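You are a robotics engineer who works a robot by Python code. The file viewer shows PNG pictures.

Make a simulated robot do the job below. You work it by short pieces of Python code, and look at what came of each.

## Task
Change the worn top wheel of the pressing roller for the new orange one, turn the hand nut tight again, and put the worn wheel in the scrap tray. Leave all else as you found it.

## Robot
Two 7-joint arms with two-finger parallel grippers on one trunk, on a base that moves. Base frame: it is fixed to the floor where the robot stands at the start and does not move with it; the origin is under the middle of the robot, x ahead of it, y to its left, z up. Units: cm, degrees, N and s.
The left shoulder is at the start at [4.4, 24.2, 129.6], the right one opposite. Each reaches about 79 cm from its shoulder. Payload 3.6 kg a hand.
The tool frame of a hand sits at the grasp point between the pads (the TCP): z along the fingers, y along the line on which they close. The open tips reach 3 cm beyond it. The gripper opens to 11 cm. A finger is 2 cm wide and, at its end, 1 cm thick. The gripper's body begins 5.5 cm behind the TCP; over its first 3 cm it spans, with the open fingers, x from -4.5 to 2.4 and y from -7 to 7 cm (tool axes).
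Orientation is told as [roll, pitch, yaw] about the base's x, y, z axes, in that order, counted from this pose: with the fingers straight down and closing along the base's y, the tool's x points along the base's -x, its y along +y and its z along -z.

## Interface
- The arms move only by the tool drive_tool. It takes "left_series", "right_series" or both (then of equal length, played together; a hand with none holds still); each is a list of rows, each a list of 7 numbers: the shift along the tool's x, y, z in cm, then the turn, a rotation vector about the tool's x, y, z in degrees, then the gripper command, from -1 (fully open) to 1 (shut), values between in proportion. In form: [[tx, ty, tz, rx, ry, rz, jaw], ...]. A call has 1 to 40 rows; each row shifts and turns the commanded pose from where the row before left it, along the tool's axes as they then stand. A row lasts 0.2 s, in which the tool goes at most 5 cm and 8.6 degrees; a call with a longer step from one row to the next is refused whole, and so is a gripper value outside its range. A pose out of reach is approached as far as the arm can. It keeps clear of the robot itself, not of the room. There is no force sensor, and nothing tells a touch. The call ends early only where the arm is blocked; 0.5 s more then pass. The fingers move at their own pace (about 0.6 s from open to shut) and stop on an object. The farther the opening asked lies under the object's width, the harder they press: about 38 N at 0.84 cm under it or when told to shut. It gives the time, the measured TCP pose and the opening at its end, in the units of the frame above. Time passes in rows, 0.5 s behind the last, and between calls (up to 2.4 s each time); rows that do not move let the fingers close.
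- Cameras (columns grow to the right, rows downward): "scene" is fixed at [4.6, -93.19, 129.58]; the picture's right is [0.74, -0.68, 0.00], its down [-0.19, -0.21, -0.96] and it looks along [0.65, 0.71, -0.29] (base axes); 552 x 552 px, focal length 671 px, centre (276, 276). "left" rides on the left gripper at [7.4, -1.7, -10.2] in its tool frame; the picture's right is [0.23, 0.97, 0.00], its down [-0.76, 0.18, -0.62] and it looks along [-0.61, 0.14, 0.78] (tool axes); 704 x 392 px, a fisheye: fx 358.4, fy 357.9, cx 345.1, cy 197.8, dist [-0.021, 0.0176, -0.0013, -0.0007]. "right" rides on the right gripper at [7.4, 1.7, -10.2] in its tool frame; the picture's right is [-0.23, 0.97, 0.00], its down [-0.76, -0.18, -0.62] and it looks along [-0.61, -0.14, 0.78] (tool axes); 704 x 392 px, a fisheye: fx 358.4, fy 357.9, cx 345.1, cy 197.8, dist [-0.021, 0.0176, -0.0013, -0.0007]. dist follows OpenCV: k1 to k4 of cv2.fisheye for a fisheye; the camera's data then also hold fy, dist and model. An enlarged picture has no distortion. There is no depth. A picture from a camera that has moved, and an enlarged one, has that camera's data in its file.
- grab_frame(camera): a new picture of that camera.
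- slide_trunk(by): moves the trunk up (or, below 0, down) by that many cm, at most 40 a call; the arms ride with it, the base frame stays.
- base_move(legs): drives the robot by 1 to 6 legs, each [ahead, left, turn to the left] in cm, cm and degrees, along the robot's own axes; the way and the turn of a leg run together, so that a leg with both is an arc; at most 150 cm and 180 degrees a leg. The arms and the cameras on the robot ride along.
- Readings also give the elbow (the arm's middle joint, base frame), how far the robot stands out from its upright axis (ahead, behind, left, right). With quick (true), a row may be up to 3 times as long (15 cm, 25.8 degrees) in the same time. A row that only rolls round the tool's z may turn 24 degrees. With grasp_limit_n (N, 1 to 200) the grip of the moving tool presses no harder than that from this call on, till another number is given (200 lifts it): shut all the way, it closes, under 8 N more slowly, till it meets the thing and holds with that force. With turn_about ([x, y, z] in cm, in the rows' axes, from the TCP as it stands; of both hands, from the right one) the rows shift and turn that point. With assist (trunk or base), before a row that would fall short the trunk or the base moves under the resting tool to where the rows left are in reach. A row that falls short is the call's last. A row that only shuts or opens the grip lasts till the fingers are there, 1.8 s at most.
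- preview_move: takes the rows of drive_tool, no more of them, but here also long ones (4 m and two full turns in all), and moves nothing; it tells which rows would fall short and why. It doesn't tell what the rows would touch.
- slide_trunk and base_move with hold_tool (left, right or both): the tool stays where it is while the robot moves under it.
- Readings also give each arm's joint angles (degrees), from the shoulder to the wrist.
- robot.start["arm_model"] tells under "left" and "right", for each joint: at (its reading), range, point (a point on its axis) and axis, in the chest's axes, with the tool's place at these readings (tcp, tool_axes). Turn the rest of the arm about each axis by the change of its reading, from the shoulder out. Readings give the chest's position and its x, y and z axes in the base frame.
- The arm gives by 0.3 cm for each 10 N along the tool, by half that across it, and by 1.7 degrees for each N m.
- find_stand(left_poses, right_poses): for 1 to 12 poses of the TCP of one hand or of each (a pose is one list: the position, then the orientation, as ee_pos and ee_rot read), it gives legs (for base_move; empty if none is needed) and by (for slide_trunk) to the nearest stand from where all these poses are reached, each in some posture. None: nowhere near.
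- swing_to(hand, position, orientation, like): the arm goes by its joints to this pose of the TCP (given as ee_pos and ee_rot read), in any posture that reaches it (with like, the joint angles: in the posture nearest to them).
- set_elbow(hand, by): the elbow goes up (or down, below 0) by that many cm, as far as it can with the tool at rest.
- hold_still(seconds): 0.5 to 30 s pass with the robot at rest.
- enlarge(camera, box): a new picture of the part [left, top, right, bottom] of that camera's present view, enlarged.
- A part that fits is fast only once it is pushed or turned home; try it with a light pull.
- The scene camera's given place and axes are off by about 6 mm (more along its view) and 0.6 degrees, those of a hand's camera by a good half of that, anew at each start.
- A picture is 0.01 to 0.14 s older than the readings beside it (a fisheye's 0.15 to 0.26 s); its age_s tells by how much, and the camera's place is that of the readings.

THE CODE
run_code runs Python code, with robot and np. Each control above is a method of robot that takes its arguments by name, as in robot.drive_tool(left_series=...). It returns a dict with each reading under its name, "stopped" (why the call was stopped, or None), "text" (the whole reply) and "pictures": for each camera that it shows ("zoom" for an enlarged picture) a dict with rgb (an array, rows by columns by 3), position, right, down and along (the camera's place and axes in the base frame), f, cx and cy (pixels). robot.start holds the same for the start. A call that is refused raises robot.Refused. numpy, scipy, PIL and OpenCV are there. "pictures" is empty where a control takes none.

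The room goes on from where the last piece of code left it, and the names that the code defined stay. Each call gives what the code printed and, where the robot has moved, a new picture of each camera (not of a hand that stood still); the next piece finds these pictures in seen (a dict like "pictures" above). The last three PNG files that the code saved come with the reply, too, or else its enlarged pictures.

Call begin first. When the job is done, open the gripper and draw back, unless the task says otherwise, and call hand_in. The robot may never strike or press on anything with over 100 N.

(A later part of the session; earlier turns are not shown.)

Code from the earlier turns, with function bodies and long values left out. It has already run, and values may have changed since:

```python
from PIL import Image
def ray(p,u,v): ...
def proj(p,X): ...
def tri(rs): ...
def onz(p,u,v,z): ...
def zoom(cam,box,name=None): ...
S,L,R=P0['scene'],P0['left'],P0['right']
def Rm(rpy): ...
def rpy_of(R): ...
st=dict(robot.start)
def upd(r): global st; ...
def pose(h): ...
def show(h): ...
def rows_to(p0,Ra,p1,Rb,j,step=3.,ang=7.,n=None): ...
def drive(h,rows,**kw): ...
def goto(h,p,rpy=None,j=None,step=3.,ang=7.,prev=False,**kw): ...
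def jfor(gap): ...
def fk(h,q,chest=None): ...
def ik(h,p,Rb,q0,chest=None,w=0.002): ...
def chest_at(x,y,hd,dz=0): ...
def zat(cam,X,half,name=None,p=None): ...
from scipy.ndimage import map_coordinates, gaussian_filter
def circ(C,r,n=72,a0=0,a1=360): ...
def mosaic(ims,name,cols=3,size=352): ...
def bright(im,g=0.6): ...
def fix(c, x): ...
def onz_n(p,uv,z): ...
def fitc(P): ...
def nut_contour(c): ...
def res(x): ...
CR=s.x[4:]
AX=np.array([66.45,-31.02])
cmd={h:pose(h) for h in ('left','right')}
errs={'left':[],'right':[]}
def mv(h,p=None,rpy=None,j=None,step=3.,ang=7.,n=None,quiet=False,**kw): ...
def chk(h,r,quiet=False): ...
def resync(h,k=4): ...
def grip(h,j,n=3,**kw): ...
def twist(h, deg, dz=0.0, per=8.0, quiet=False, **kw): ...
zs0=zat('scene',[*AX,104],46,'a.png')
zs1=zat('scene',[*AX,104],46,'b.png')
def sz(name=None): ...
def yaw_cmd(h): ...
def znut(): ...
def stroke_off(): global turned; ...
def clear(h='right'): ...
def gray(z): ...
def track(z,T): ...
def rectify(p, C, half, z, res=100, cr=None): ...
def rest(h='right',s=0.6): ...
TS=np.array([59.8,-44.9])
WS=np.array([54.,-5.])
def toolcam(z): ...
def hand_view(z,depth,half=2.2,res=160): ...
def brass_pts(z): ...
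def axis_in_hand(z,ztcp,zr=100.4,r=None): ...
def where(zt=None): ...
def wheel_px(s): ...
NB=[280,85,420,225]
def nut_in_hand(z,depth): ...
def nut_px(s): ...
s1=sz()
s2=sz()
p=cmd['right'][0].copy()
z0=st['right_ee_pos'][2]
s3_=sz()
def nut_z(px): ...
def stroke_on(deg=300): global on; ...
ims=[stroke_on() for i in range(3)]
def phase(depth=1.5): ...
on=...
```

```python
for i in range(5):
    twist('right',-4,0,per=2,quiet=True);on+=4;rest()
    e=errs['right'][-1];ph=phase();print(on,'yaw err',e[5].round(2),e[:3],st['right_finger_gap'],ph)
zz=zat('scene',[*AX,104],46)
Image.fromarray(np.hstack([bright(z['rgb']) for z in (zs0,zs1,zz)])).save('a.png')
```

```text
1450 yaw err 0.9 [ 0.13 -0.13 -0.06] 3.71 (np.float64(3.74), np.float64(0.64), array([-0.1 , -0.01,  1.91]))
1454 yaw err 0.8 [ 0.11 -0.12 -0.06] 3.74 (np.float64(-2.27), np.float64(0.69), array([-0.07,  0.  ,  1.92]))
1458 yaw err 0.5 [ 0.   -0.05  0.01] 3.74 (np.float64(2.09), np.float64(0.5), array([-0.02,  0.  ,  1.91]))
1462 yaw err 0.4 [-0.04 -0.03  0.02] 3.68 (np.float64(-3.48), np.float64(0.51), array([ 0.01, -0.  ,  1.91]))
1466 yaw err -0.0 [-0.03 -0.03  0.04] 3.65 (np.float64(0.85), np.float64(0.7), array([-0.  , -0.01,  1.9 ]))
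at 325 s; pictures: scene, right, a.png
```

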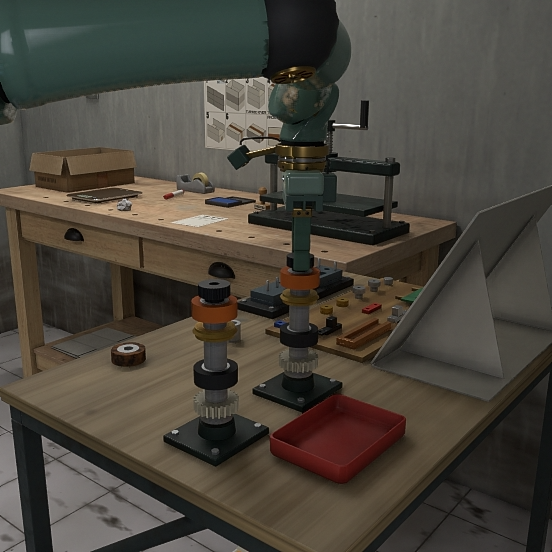

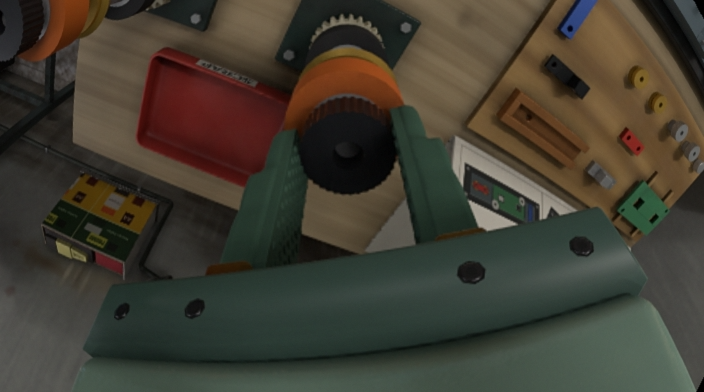

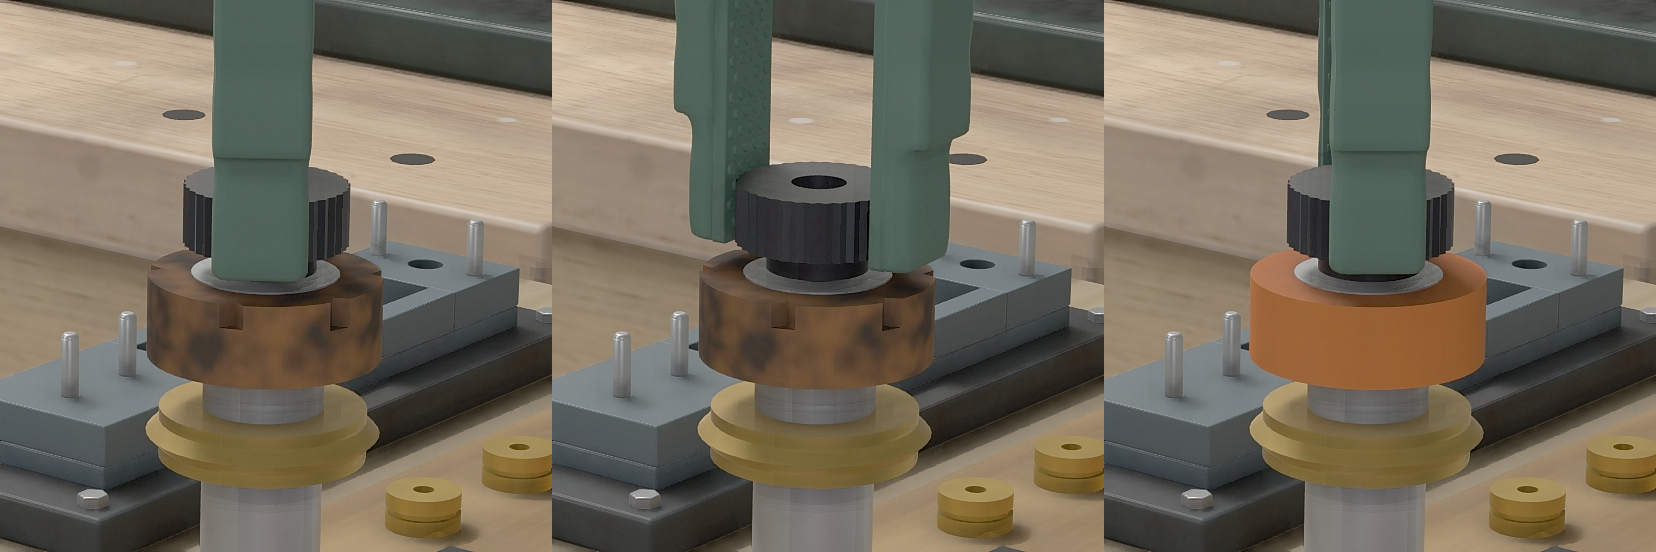

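```python
grip('right',jfor(4.4),n=2);grip('right',jfor(8.3),n=2)
mv('right',[*AX,114],step=2);rest()
s_done=sz('b.png')
mv('right',[60,-18,114],[0,0,30]);mv('right',[*WS,112],[0,0,98.5]);clear()
mv('right',[*WS,100],step=2.5);clear()
if st['right_elbow'][2]<130: upd(robot.set_elbow(hand='right',by=131-st['right_elbow'][2]));clear()
mv('right',[*WS,95],step=2);rest();clear();resync('right',2)
z=zat('right',[*WS,88],70)
Image.fromarray(rectify(z,WS,3.2,88,110)).save('a.png')
```

```text
right cmd [ 66.45 -31.02 107.86] err [-0.05  0.21  0.18 -0.14 -0.01 -0.  ] yaw -41.0 gap 4.34 q [106.8, 47.8, -115.8, 83.5, 127.3, -89.8, 114.8] elb [45.46, -49.59, 134.07]
right cmd [ 66.45 -31.02 107.86] err [ 0.06  0.25  0.24 -0.22  0.06 -0.  ] yaw -41.0 gap 8.33 q [106.8, 47.8, -115.8, 83.4, 127.3, -89.9, 114.6] elb [45.31, -49.39, 133.78]
right cmd [ 66.45 -31.02 114.  ] err [ 0.03  0.15  0.13 -0.14 -0.01 -0.  ] yaw -41.0 gap 8.33 q [113.8, 48.0, -115.1, 83.4, 134.5, -98.5, 117.6] elb [44.59, -49.93, 136.75]
right cmd [ 60. -18. 114.] err [ 0.12  0.22  0.17  0.04  0.14 -0.  ] yaw 30.0 gap 8.33 q [106.1, 37.1, -101.7, 93.5, 131.8, -103.1, 72.4] elb [47.71, -43.84, 134.83]
right cmd [ 54.  -5. 112.] err [ 0.15  0.23  0.2  -0.1  -0.01 -0.2 ] yaw 98.3 gap 8.33 q [95.9, 17.8, -90.5, 89.0, 127.6, -110.0, 23.4] elb [49.29, -33.27, 130.83]
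clear [[24.6, 24.7, 28.6], [28.7, 28.3, 28.5]]
right cmd [ 54.  -5. 100.] err [ 0.04  0.14  0.08 -0.1  -0.01 -0.2 ] yaw 98.3 gap 8.33 q [81.6, 16.8, -92.8, 85.5, 109.6, -99.8, 17.1] elb [48.47, -32.79, 123.08]
clear [[16.9, 16.5, 26.4], [22.8, 21.5, 26.3]]
clear [[24.8, 22.6, 26.4], [28.9, 25.5, 26.4]]
right cmd [54. -5. 95.] err [ 0.25  0.14  0.08 -0.1  -0.01 -0.2 ] yaw 98.3 gap 8.33 q [92.0, 10.7, -118.5, 80.6, 113.4, -72.3, 6.3] elb [48.69, -29.75, 127.98]
clear [[21.3, 19.2, 26.4], [26.1, 22.8, 26.3]]
resync [ 0.23  0.14  0.09 -0.1  -0.01 -0.2 ]
at 338 s; pictures: scene, right, b.png, a.png
```

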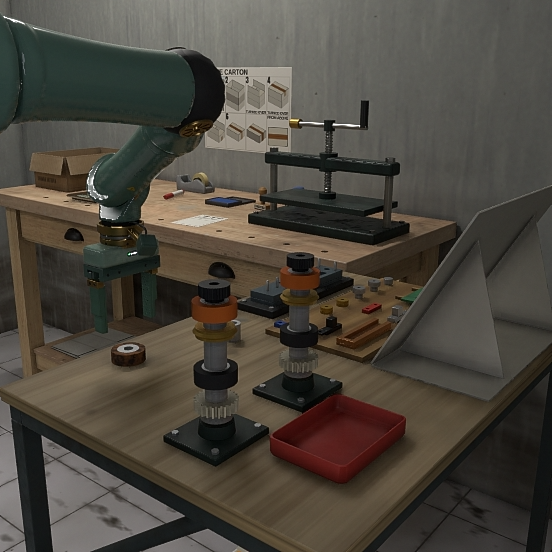

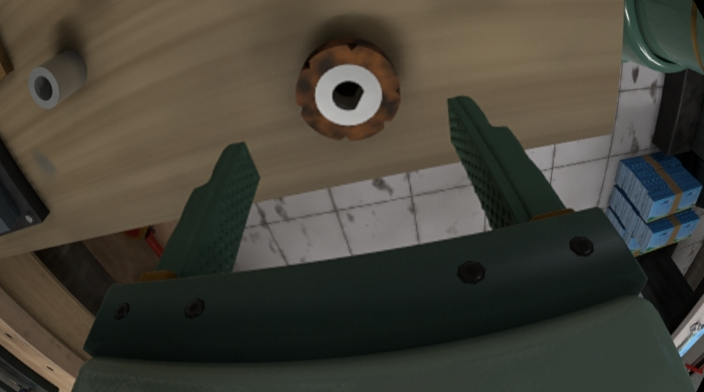

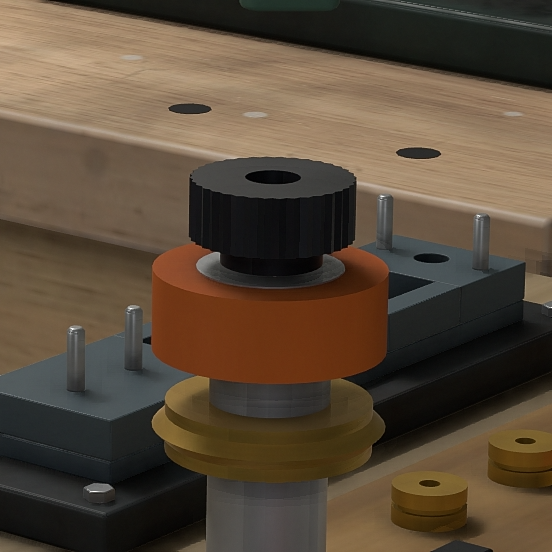

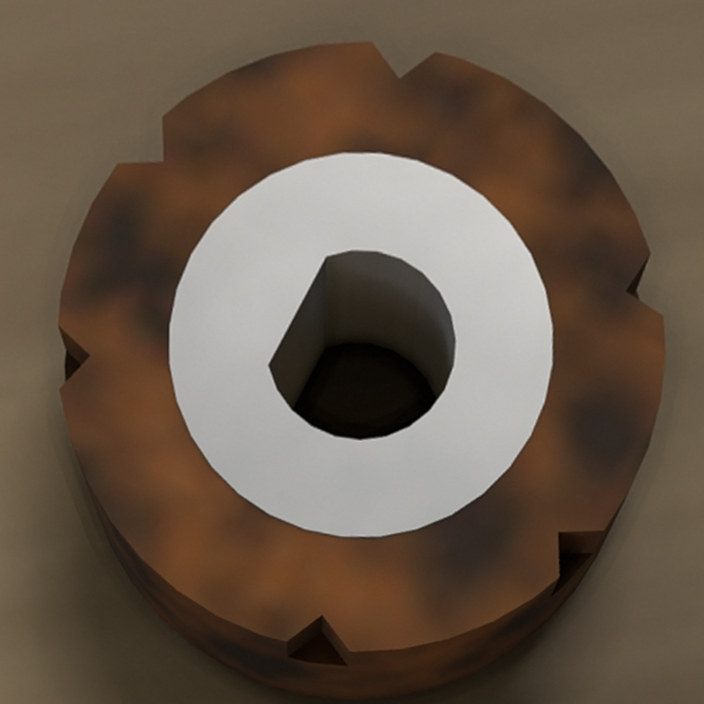

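```python
W2=WS+[0.08,0.06]
mv('right',[*W2,89.5],[0,0,98.5],step=1.2);clear()
grip('right',jfor(6.2),n=2);grip('right',1,n=4)
mv('right',[*W2,93],step=1.2)
assert 5<st['right_finger_gap']<5.6
mv('right',[*W2,115]);clear()
mv('right',[57,-25,115.5]);mv('right',[*TS,115]);clear()
mv('right',[*TS,102],step=2.5);clear();rest()
```

```text
right cmd [54.08 -4.94 89.5 ] err [-0.14  0.06  0.16  0.23 -0.17  0.4 ] yaw 98.9 gap 8.33 q [84.7, 8.2, -120.1, 73.8, 108.0, -67.2, 2.7] elb [48.01, -28.76, 124.2]
clear [[17.9, 16.0, 26.3], [23.8, 20.8, 26.3]]
right cmd [54.08 -4.94 89.5 ] err [-0.15  0.04  0.19  0.23 -0.17  0.4 ] yaw 98.9 gap 6.25 q [84.8, 8.3, -120.1, 73.8, 108.0, -67.3, 2.7] elb [48.01, -28.76, 124.2]
right cmd [54.08 -4.94 89.5 ] err [-0.16  0.06  0.16  0.13 -0.18  0.4 ] yaw 98.9 gap 5.29 q [84.7, 8.3, -120.1, 73.8, 108.0, -67.3, 2.7] elb [48.01, -28.76, 124.2]
right cmd [54.08 -4.94 93.  ] err [-0.19  0.01  0.11  0.02 -0.1   0.4 ] yaw 98.9 gap 5.29 q [89.0, 10.1, -119.0, 78.9, 110.5, -70.2, 5.2] elb [48.37, -29.79, 126.21]
right cmd [ 54.08  -4.94 115.  ] err [-0.23 -0.13  0.09  0.02 -0.1   0.4 ] yaw 98.9 gap 5.29 q [113.7, 15.8, -110.0, 89.7, 136.8, -91.2, 11.4] elb [47.78, -32.91, 139.63]
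clear [[31.5, 32.3, 29.5], [37.1, 35.0, 29.6]]
right cmd [ 57.  -25.  115.5] err [-0.14 -0.24 -0.14  0.13 -0.18  0.4 ] yaw 98.9 gap 5.29 q [117.1, 50.1, -112.5, 107.7, 132.7, -97.9, -0.3] elb [43.73, -50.77, 137.89]
right cmd [ 59.8 -44.9 115. ] err [ 0.07 -0.11  0.11  0.03 -0.2   0.4 ] yaw 98.9 gap 5.29 q [117.1, 75.3, -111.8, 99.5, 131.1, -109.3, -25.6] elb [35.36, -60.45, 133.6]
clear [[35.2, 30.4, 18.7], [47.6, 30.5, 18.7]]
right cmd [ 59.8 -44.9 102. ] err [ 0.08 -0.02 -0.21  0.03 -0.2   0.4 ] yaw 98.9 gap 5.29 q [97.5, 73.8, -111.3, 97.5, 113.7, -85.7, -35.2] elb [36.54, -60.09, 129.7]
clear [[33.1, 19.3, 12.7], [45.0, 19.3, 12.8]]
at 350 s; pictures: scene, right
```

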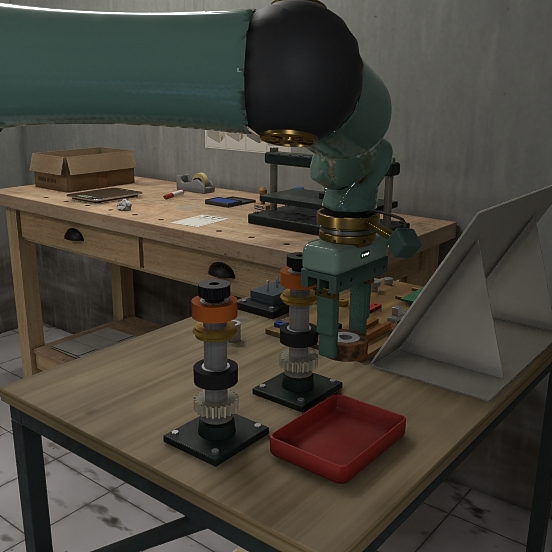

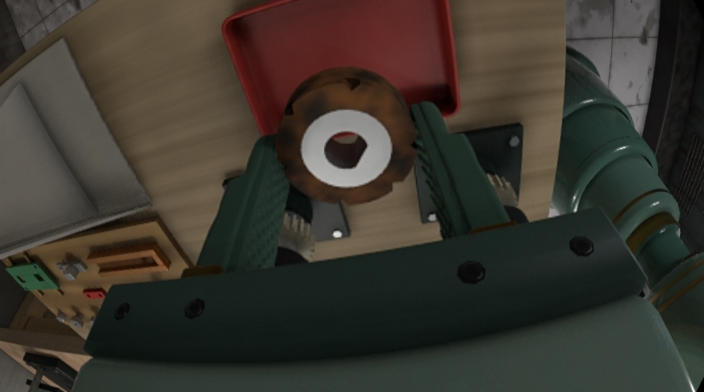

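```python
mv('right',[*TS,95],step=2);clear()
mv('right',[*TS,90.8],step=1.2);clear();rest()
box=[296,382,388,474]
z0=zoom('scene',box);u,v=proj(z0,[*TS,89.1])[0].astype(int)
T=gray(z0)[v-50:v+70,u-10:u+95]
last=track(z0,T);zc=90.8
for i in range(7):
    zc-=0.22
    mv('right',[*TS,zc],quiet=True);z=zoom('scene',box);t=track(z,T);print(round(zc,2),st['right_ee_pos'],t[1]-last[1])
    if t[1]-last[1]<3 and st['right_ee_pos'][2]<90.2: break
    last=t
mv('right',[*TS,zc+0.12],quiet=True)
grip('right',jfor(5.9),n=2);grip('right',jfor(7.5),n=2)
mv('right',[*TS,96],step=1.5);clear()
mv('right',[*TS,120],step=3);clear()
print(goto('right',[44,-44,128],[0,0,40],prev=True))
```

```text
right cmd [ 59.8 -44.9  95. ] err [-0.04  0.08 -0.01  0.02 -0.1   0.4 ] yaw 98.9 gap 5.29 q [89.0, 69.1, -114.4, 91.9, 107.1, -72.0, -39.9] elb [38.15, -58.68, 127.76]
clear [[31.3, 14.6, 12.6], [42.4, 14.7, 12.6]]
right cmd [ 59.8 -44.9  90.8] err [ 0.   -0.12 -0.16  0.03 -0.2   0.4 ] yaw 98.9 gap 5.29 q [82.7, 65.8, -114.3, 86.9, 104.4, -64.9, -43.1] elb [39.24, -57.12, 125.98]
clear [[29.6, 13.0, 12.6], [40.2, 13.2, 12.7]]
90.58 [59.88, -44.9, 90.45] 6.3388519287109375
90.36 [59.83, -45.05, 90.28] 11.890396118164062
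90.14 [59.9, -44.96, 89.98] 5.083404541015625
89.92 [59.93, -44.94, 89.99] 4.7505340576171875
89.7 [59.94, -44.94, 89.99] -0.1107940673828125
right cmd [ 59.8  -44.9   89.82] err [ 0.    0.   -0.04  0.03 -0.2   0.4 ] yaw 98.9 gap 5.88 q [81.3, 64.9, -114.1, 85.5, 104.0, -63.6, -43.8] elb [39.6, -56.77, 125.52]
right cmd [ 59.8  -44.9   89.82] err [ 0.05 -0.01 -0.09  0.02 -0.1   0.4 ] yaw 98.9 gap 7.45 q [81.3, 64.8, -114.1, 85.4, 104.1, -63.5, -43.9] elb [39.6, -56.77, 125.52]
right cmd [ 59.8 -44.9  96. ] err [-0.02 -0.12  0.02  0.11 -0.08  0.2 ] yaw 98.7 gap 7.45 q [88.6, 70.4, -111.7, 92.8, 107.6, -74.8, -39.3] elb [37.73, -58.93, 127.95]
clear [[31.7, 15.4, 12.8], [43.0, 15.5, 12.8]]
right cmd [ 59.8 -44.9 120. ] err [ 0.15  0.05 -0.09  0.33 -0.15  0.4 ] yaw 98.9 gap 7.45 q [120.0, 74.0, -106.4, 97.7, 139.7, -120.9, -19.2] elb [35.61, -60.27, 134.24]
clear [[35.2, 34.0, 22.4], [47.6, 34.8, 22.3]]
right hand would fall short: row 7, 8, 9 (row 7: joint 1, 5 at its end (1 is at the shoulder); short by 0.5 cm and 1.0 degrees; another posture of the arm reaches the last pose; with assist the robot looks for a place from which the rows are in reach)
at 362 s; pictures: scene, right, 528_zoom.png, 530_zoom.png, 532_zoom.png
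```

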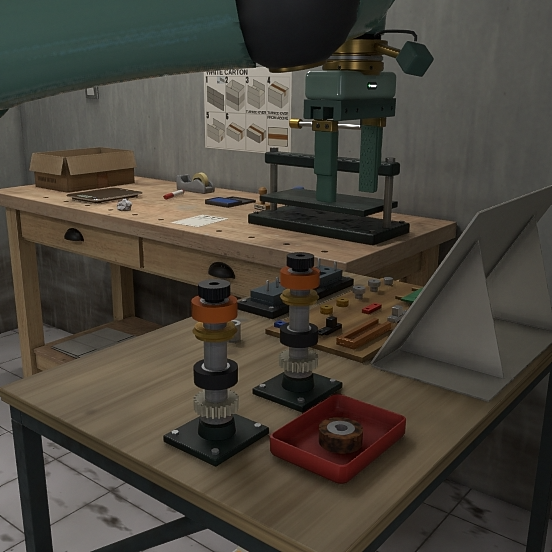

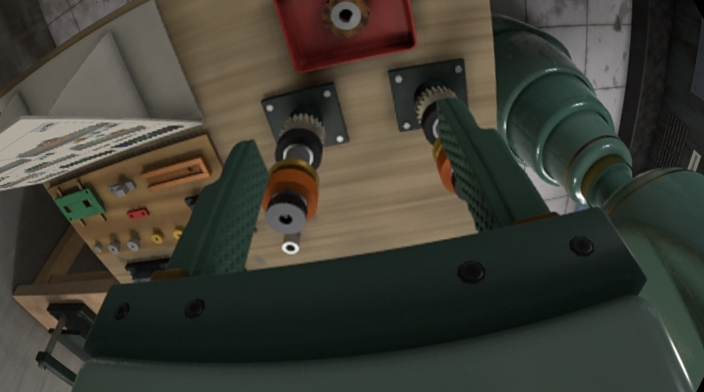

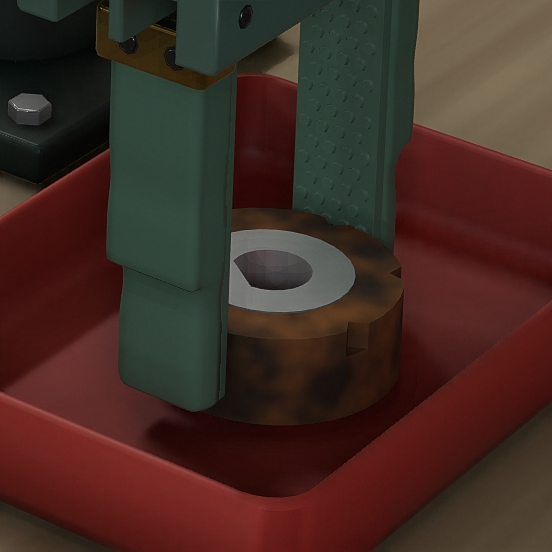

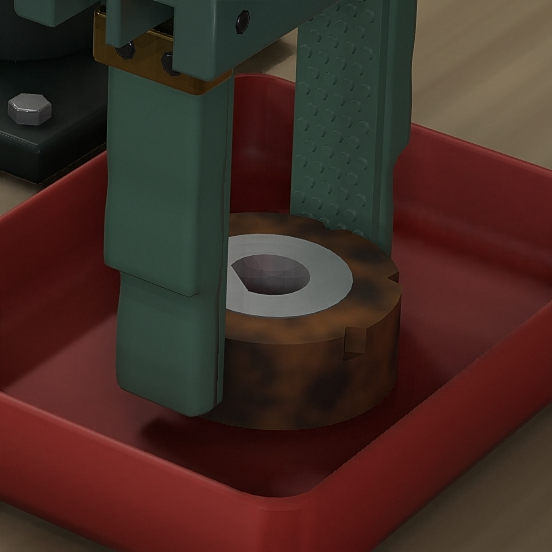

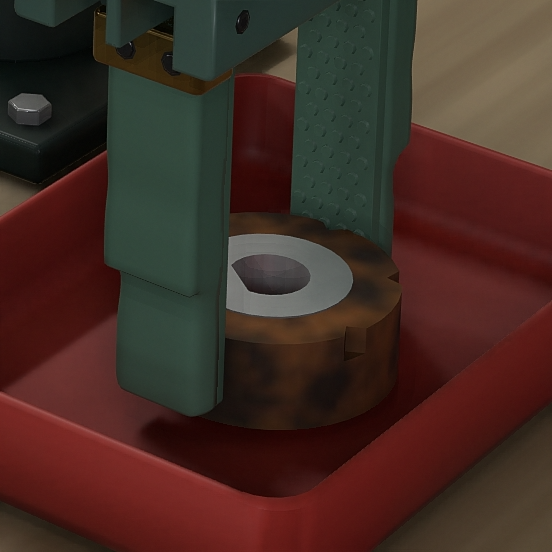

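```python
t=goto('right',[54,-44,126],[0,0,60],prev=True);print(t)
if 'short' not in t: mv('right',[54,-44,126],[0,0,60],j=-1)
else: grip('right',-1)
r=upd(robot.base_move(legs=[[-10,0,0]]));print(r['stopped'],st['robot x, y, heading'])
rest(s=2)
now=robot.grab_frame(camera='scene')['pictures']['scene']
Image.fromarray(np.hstack([S['rgb'],now['rgb']])).save('a.png')
zoom('scene',[150,235,420,505],'b.png')
sz('c.png');show('right');show('left')
```

```text
every row is in reach
right cmd [ 54. -44. 126.] err [ 0.04 -0.08 -0.1   0.    0.    0.2 ] yaw 60.2 gap 10.96 q [137.1, 77.5, -111.0, 107.7, 157.4, -137.5, 37.9] elb [33.11, -61.42, 135.62]
None [-2.16, -15.69, 15.0]
right [44.5, -46.67, 125.93] [0.1, -0.3, 60.3] gap 10.96 q [136.9, 77.6, -110.8, 107.4, 157.2, -137.2, 37.3] elb [23.45, -64.16, 135.56] t 366.7
left [26.16, 23.64, 121.97] [-0.1, -0.3, -50.1] gap 10.99 q [108.5, 65.6, -85.5, 119.0, 150.3, -128.1, 35.8] elb [3.1, 39.72, 134.06] t 366.7
at 367 s; pictures: scene, right, left, a.png, b.png, c.png
```

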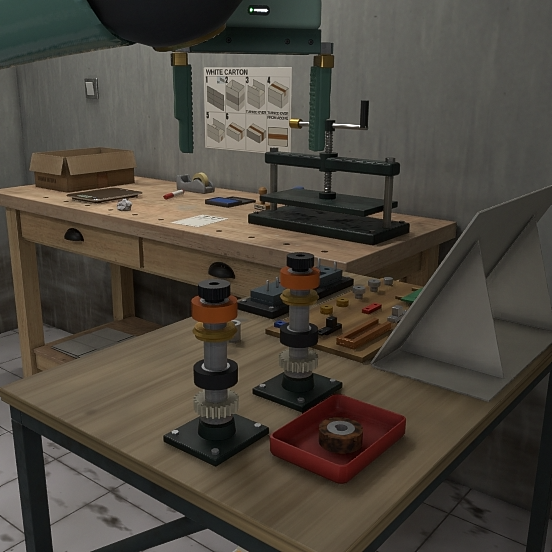

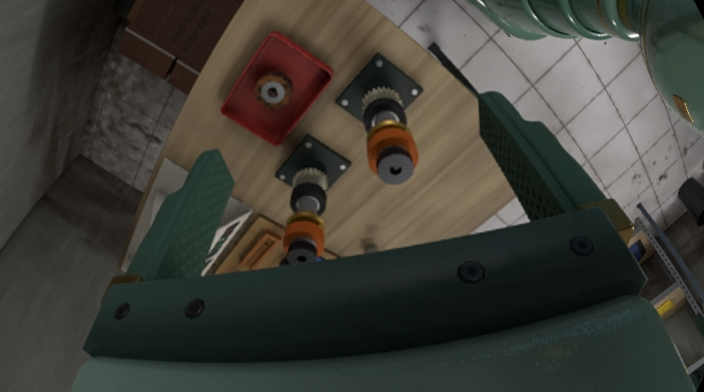

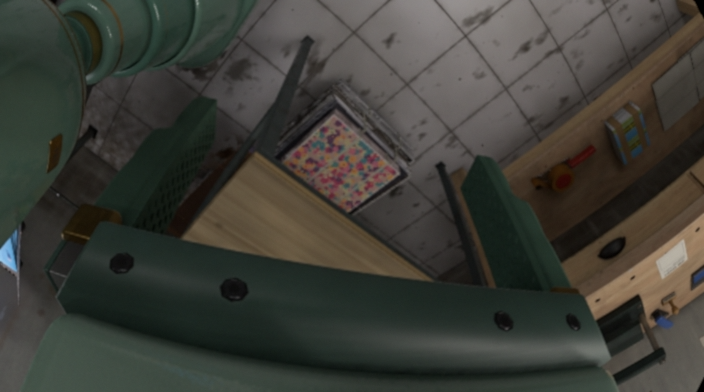

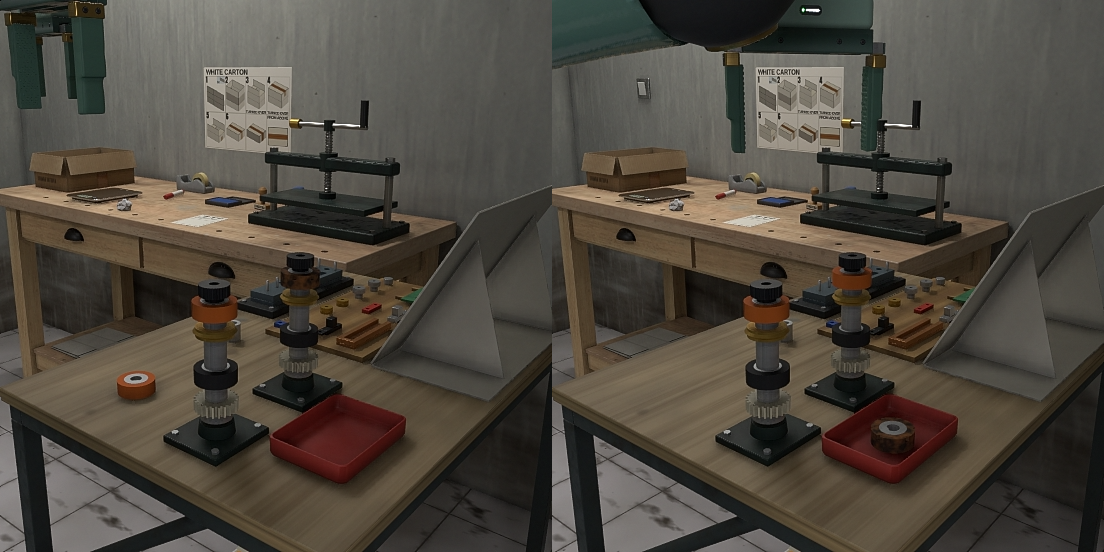

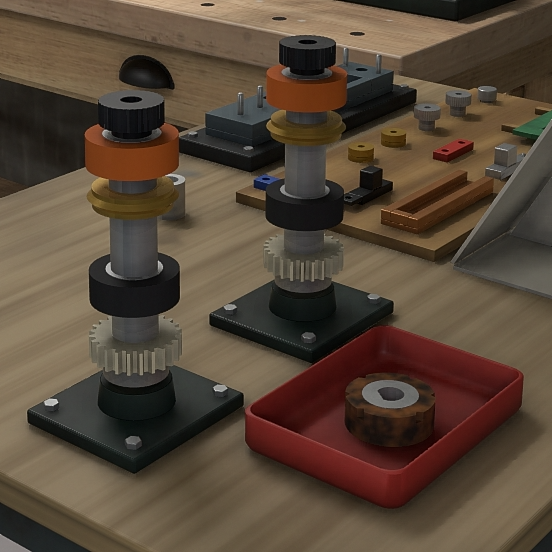

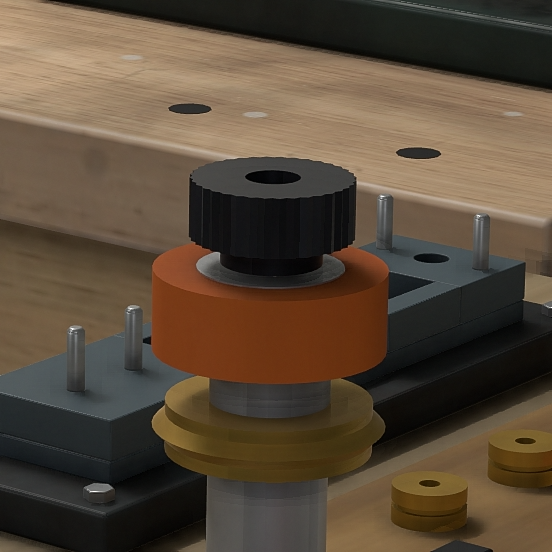

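Request:
hand_in()

```text
Handed in.
```

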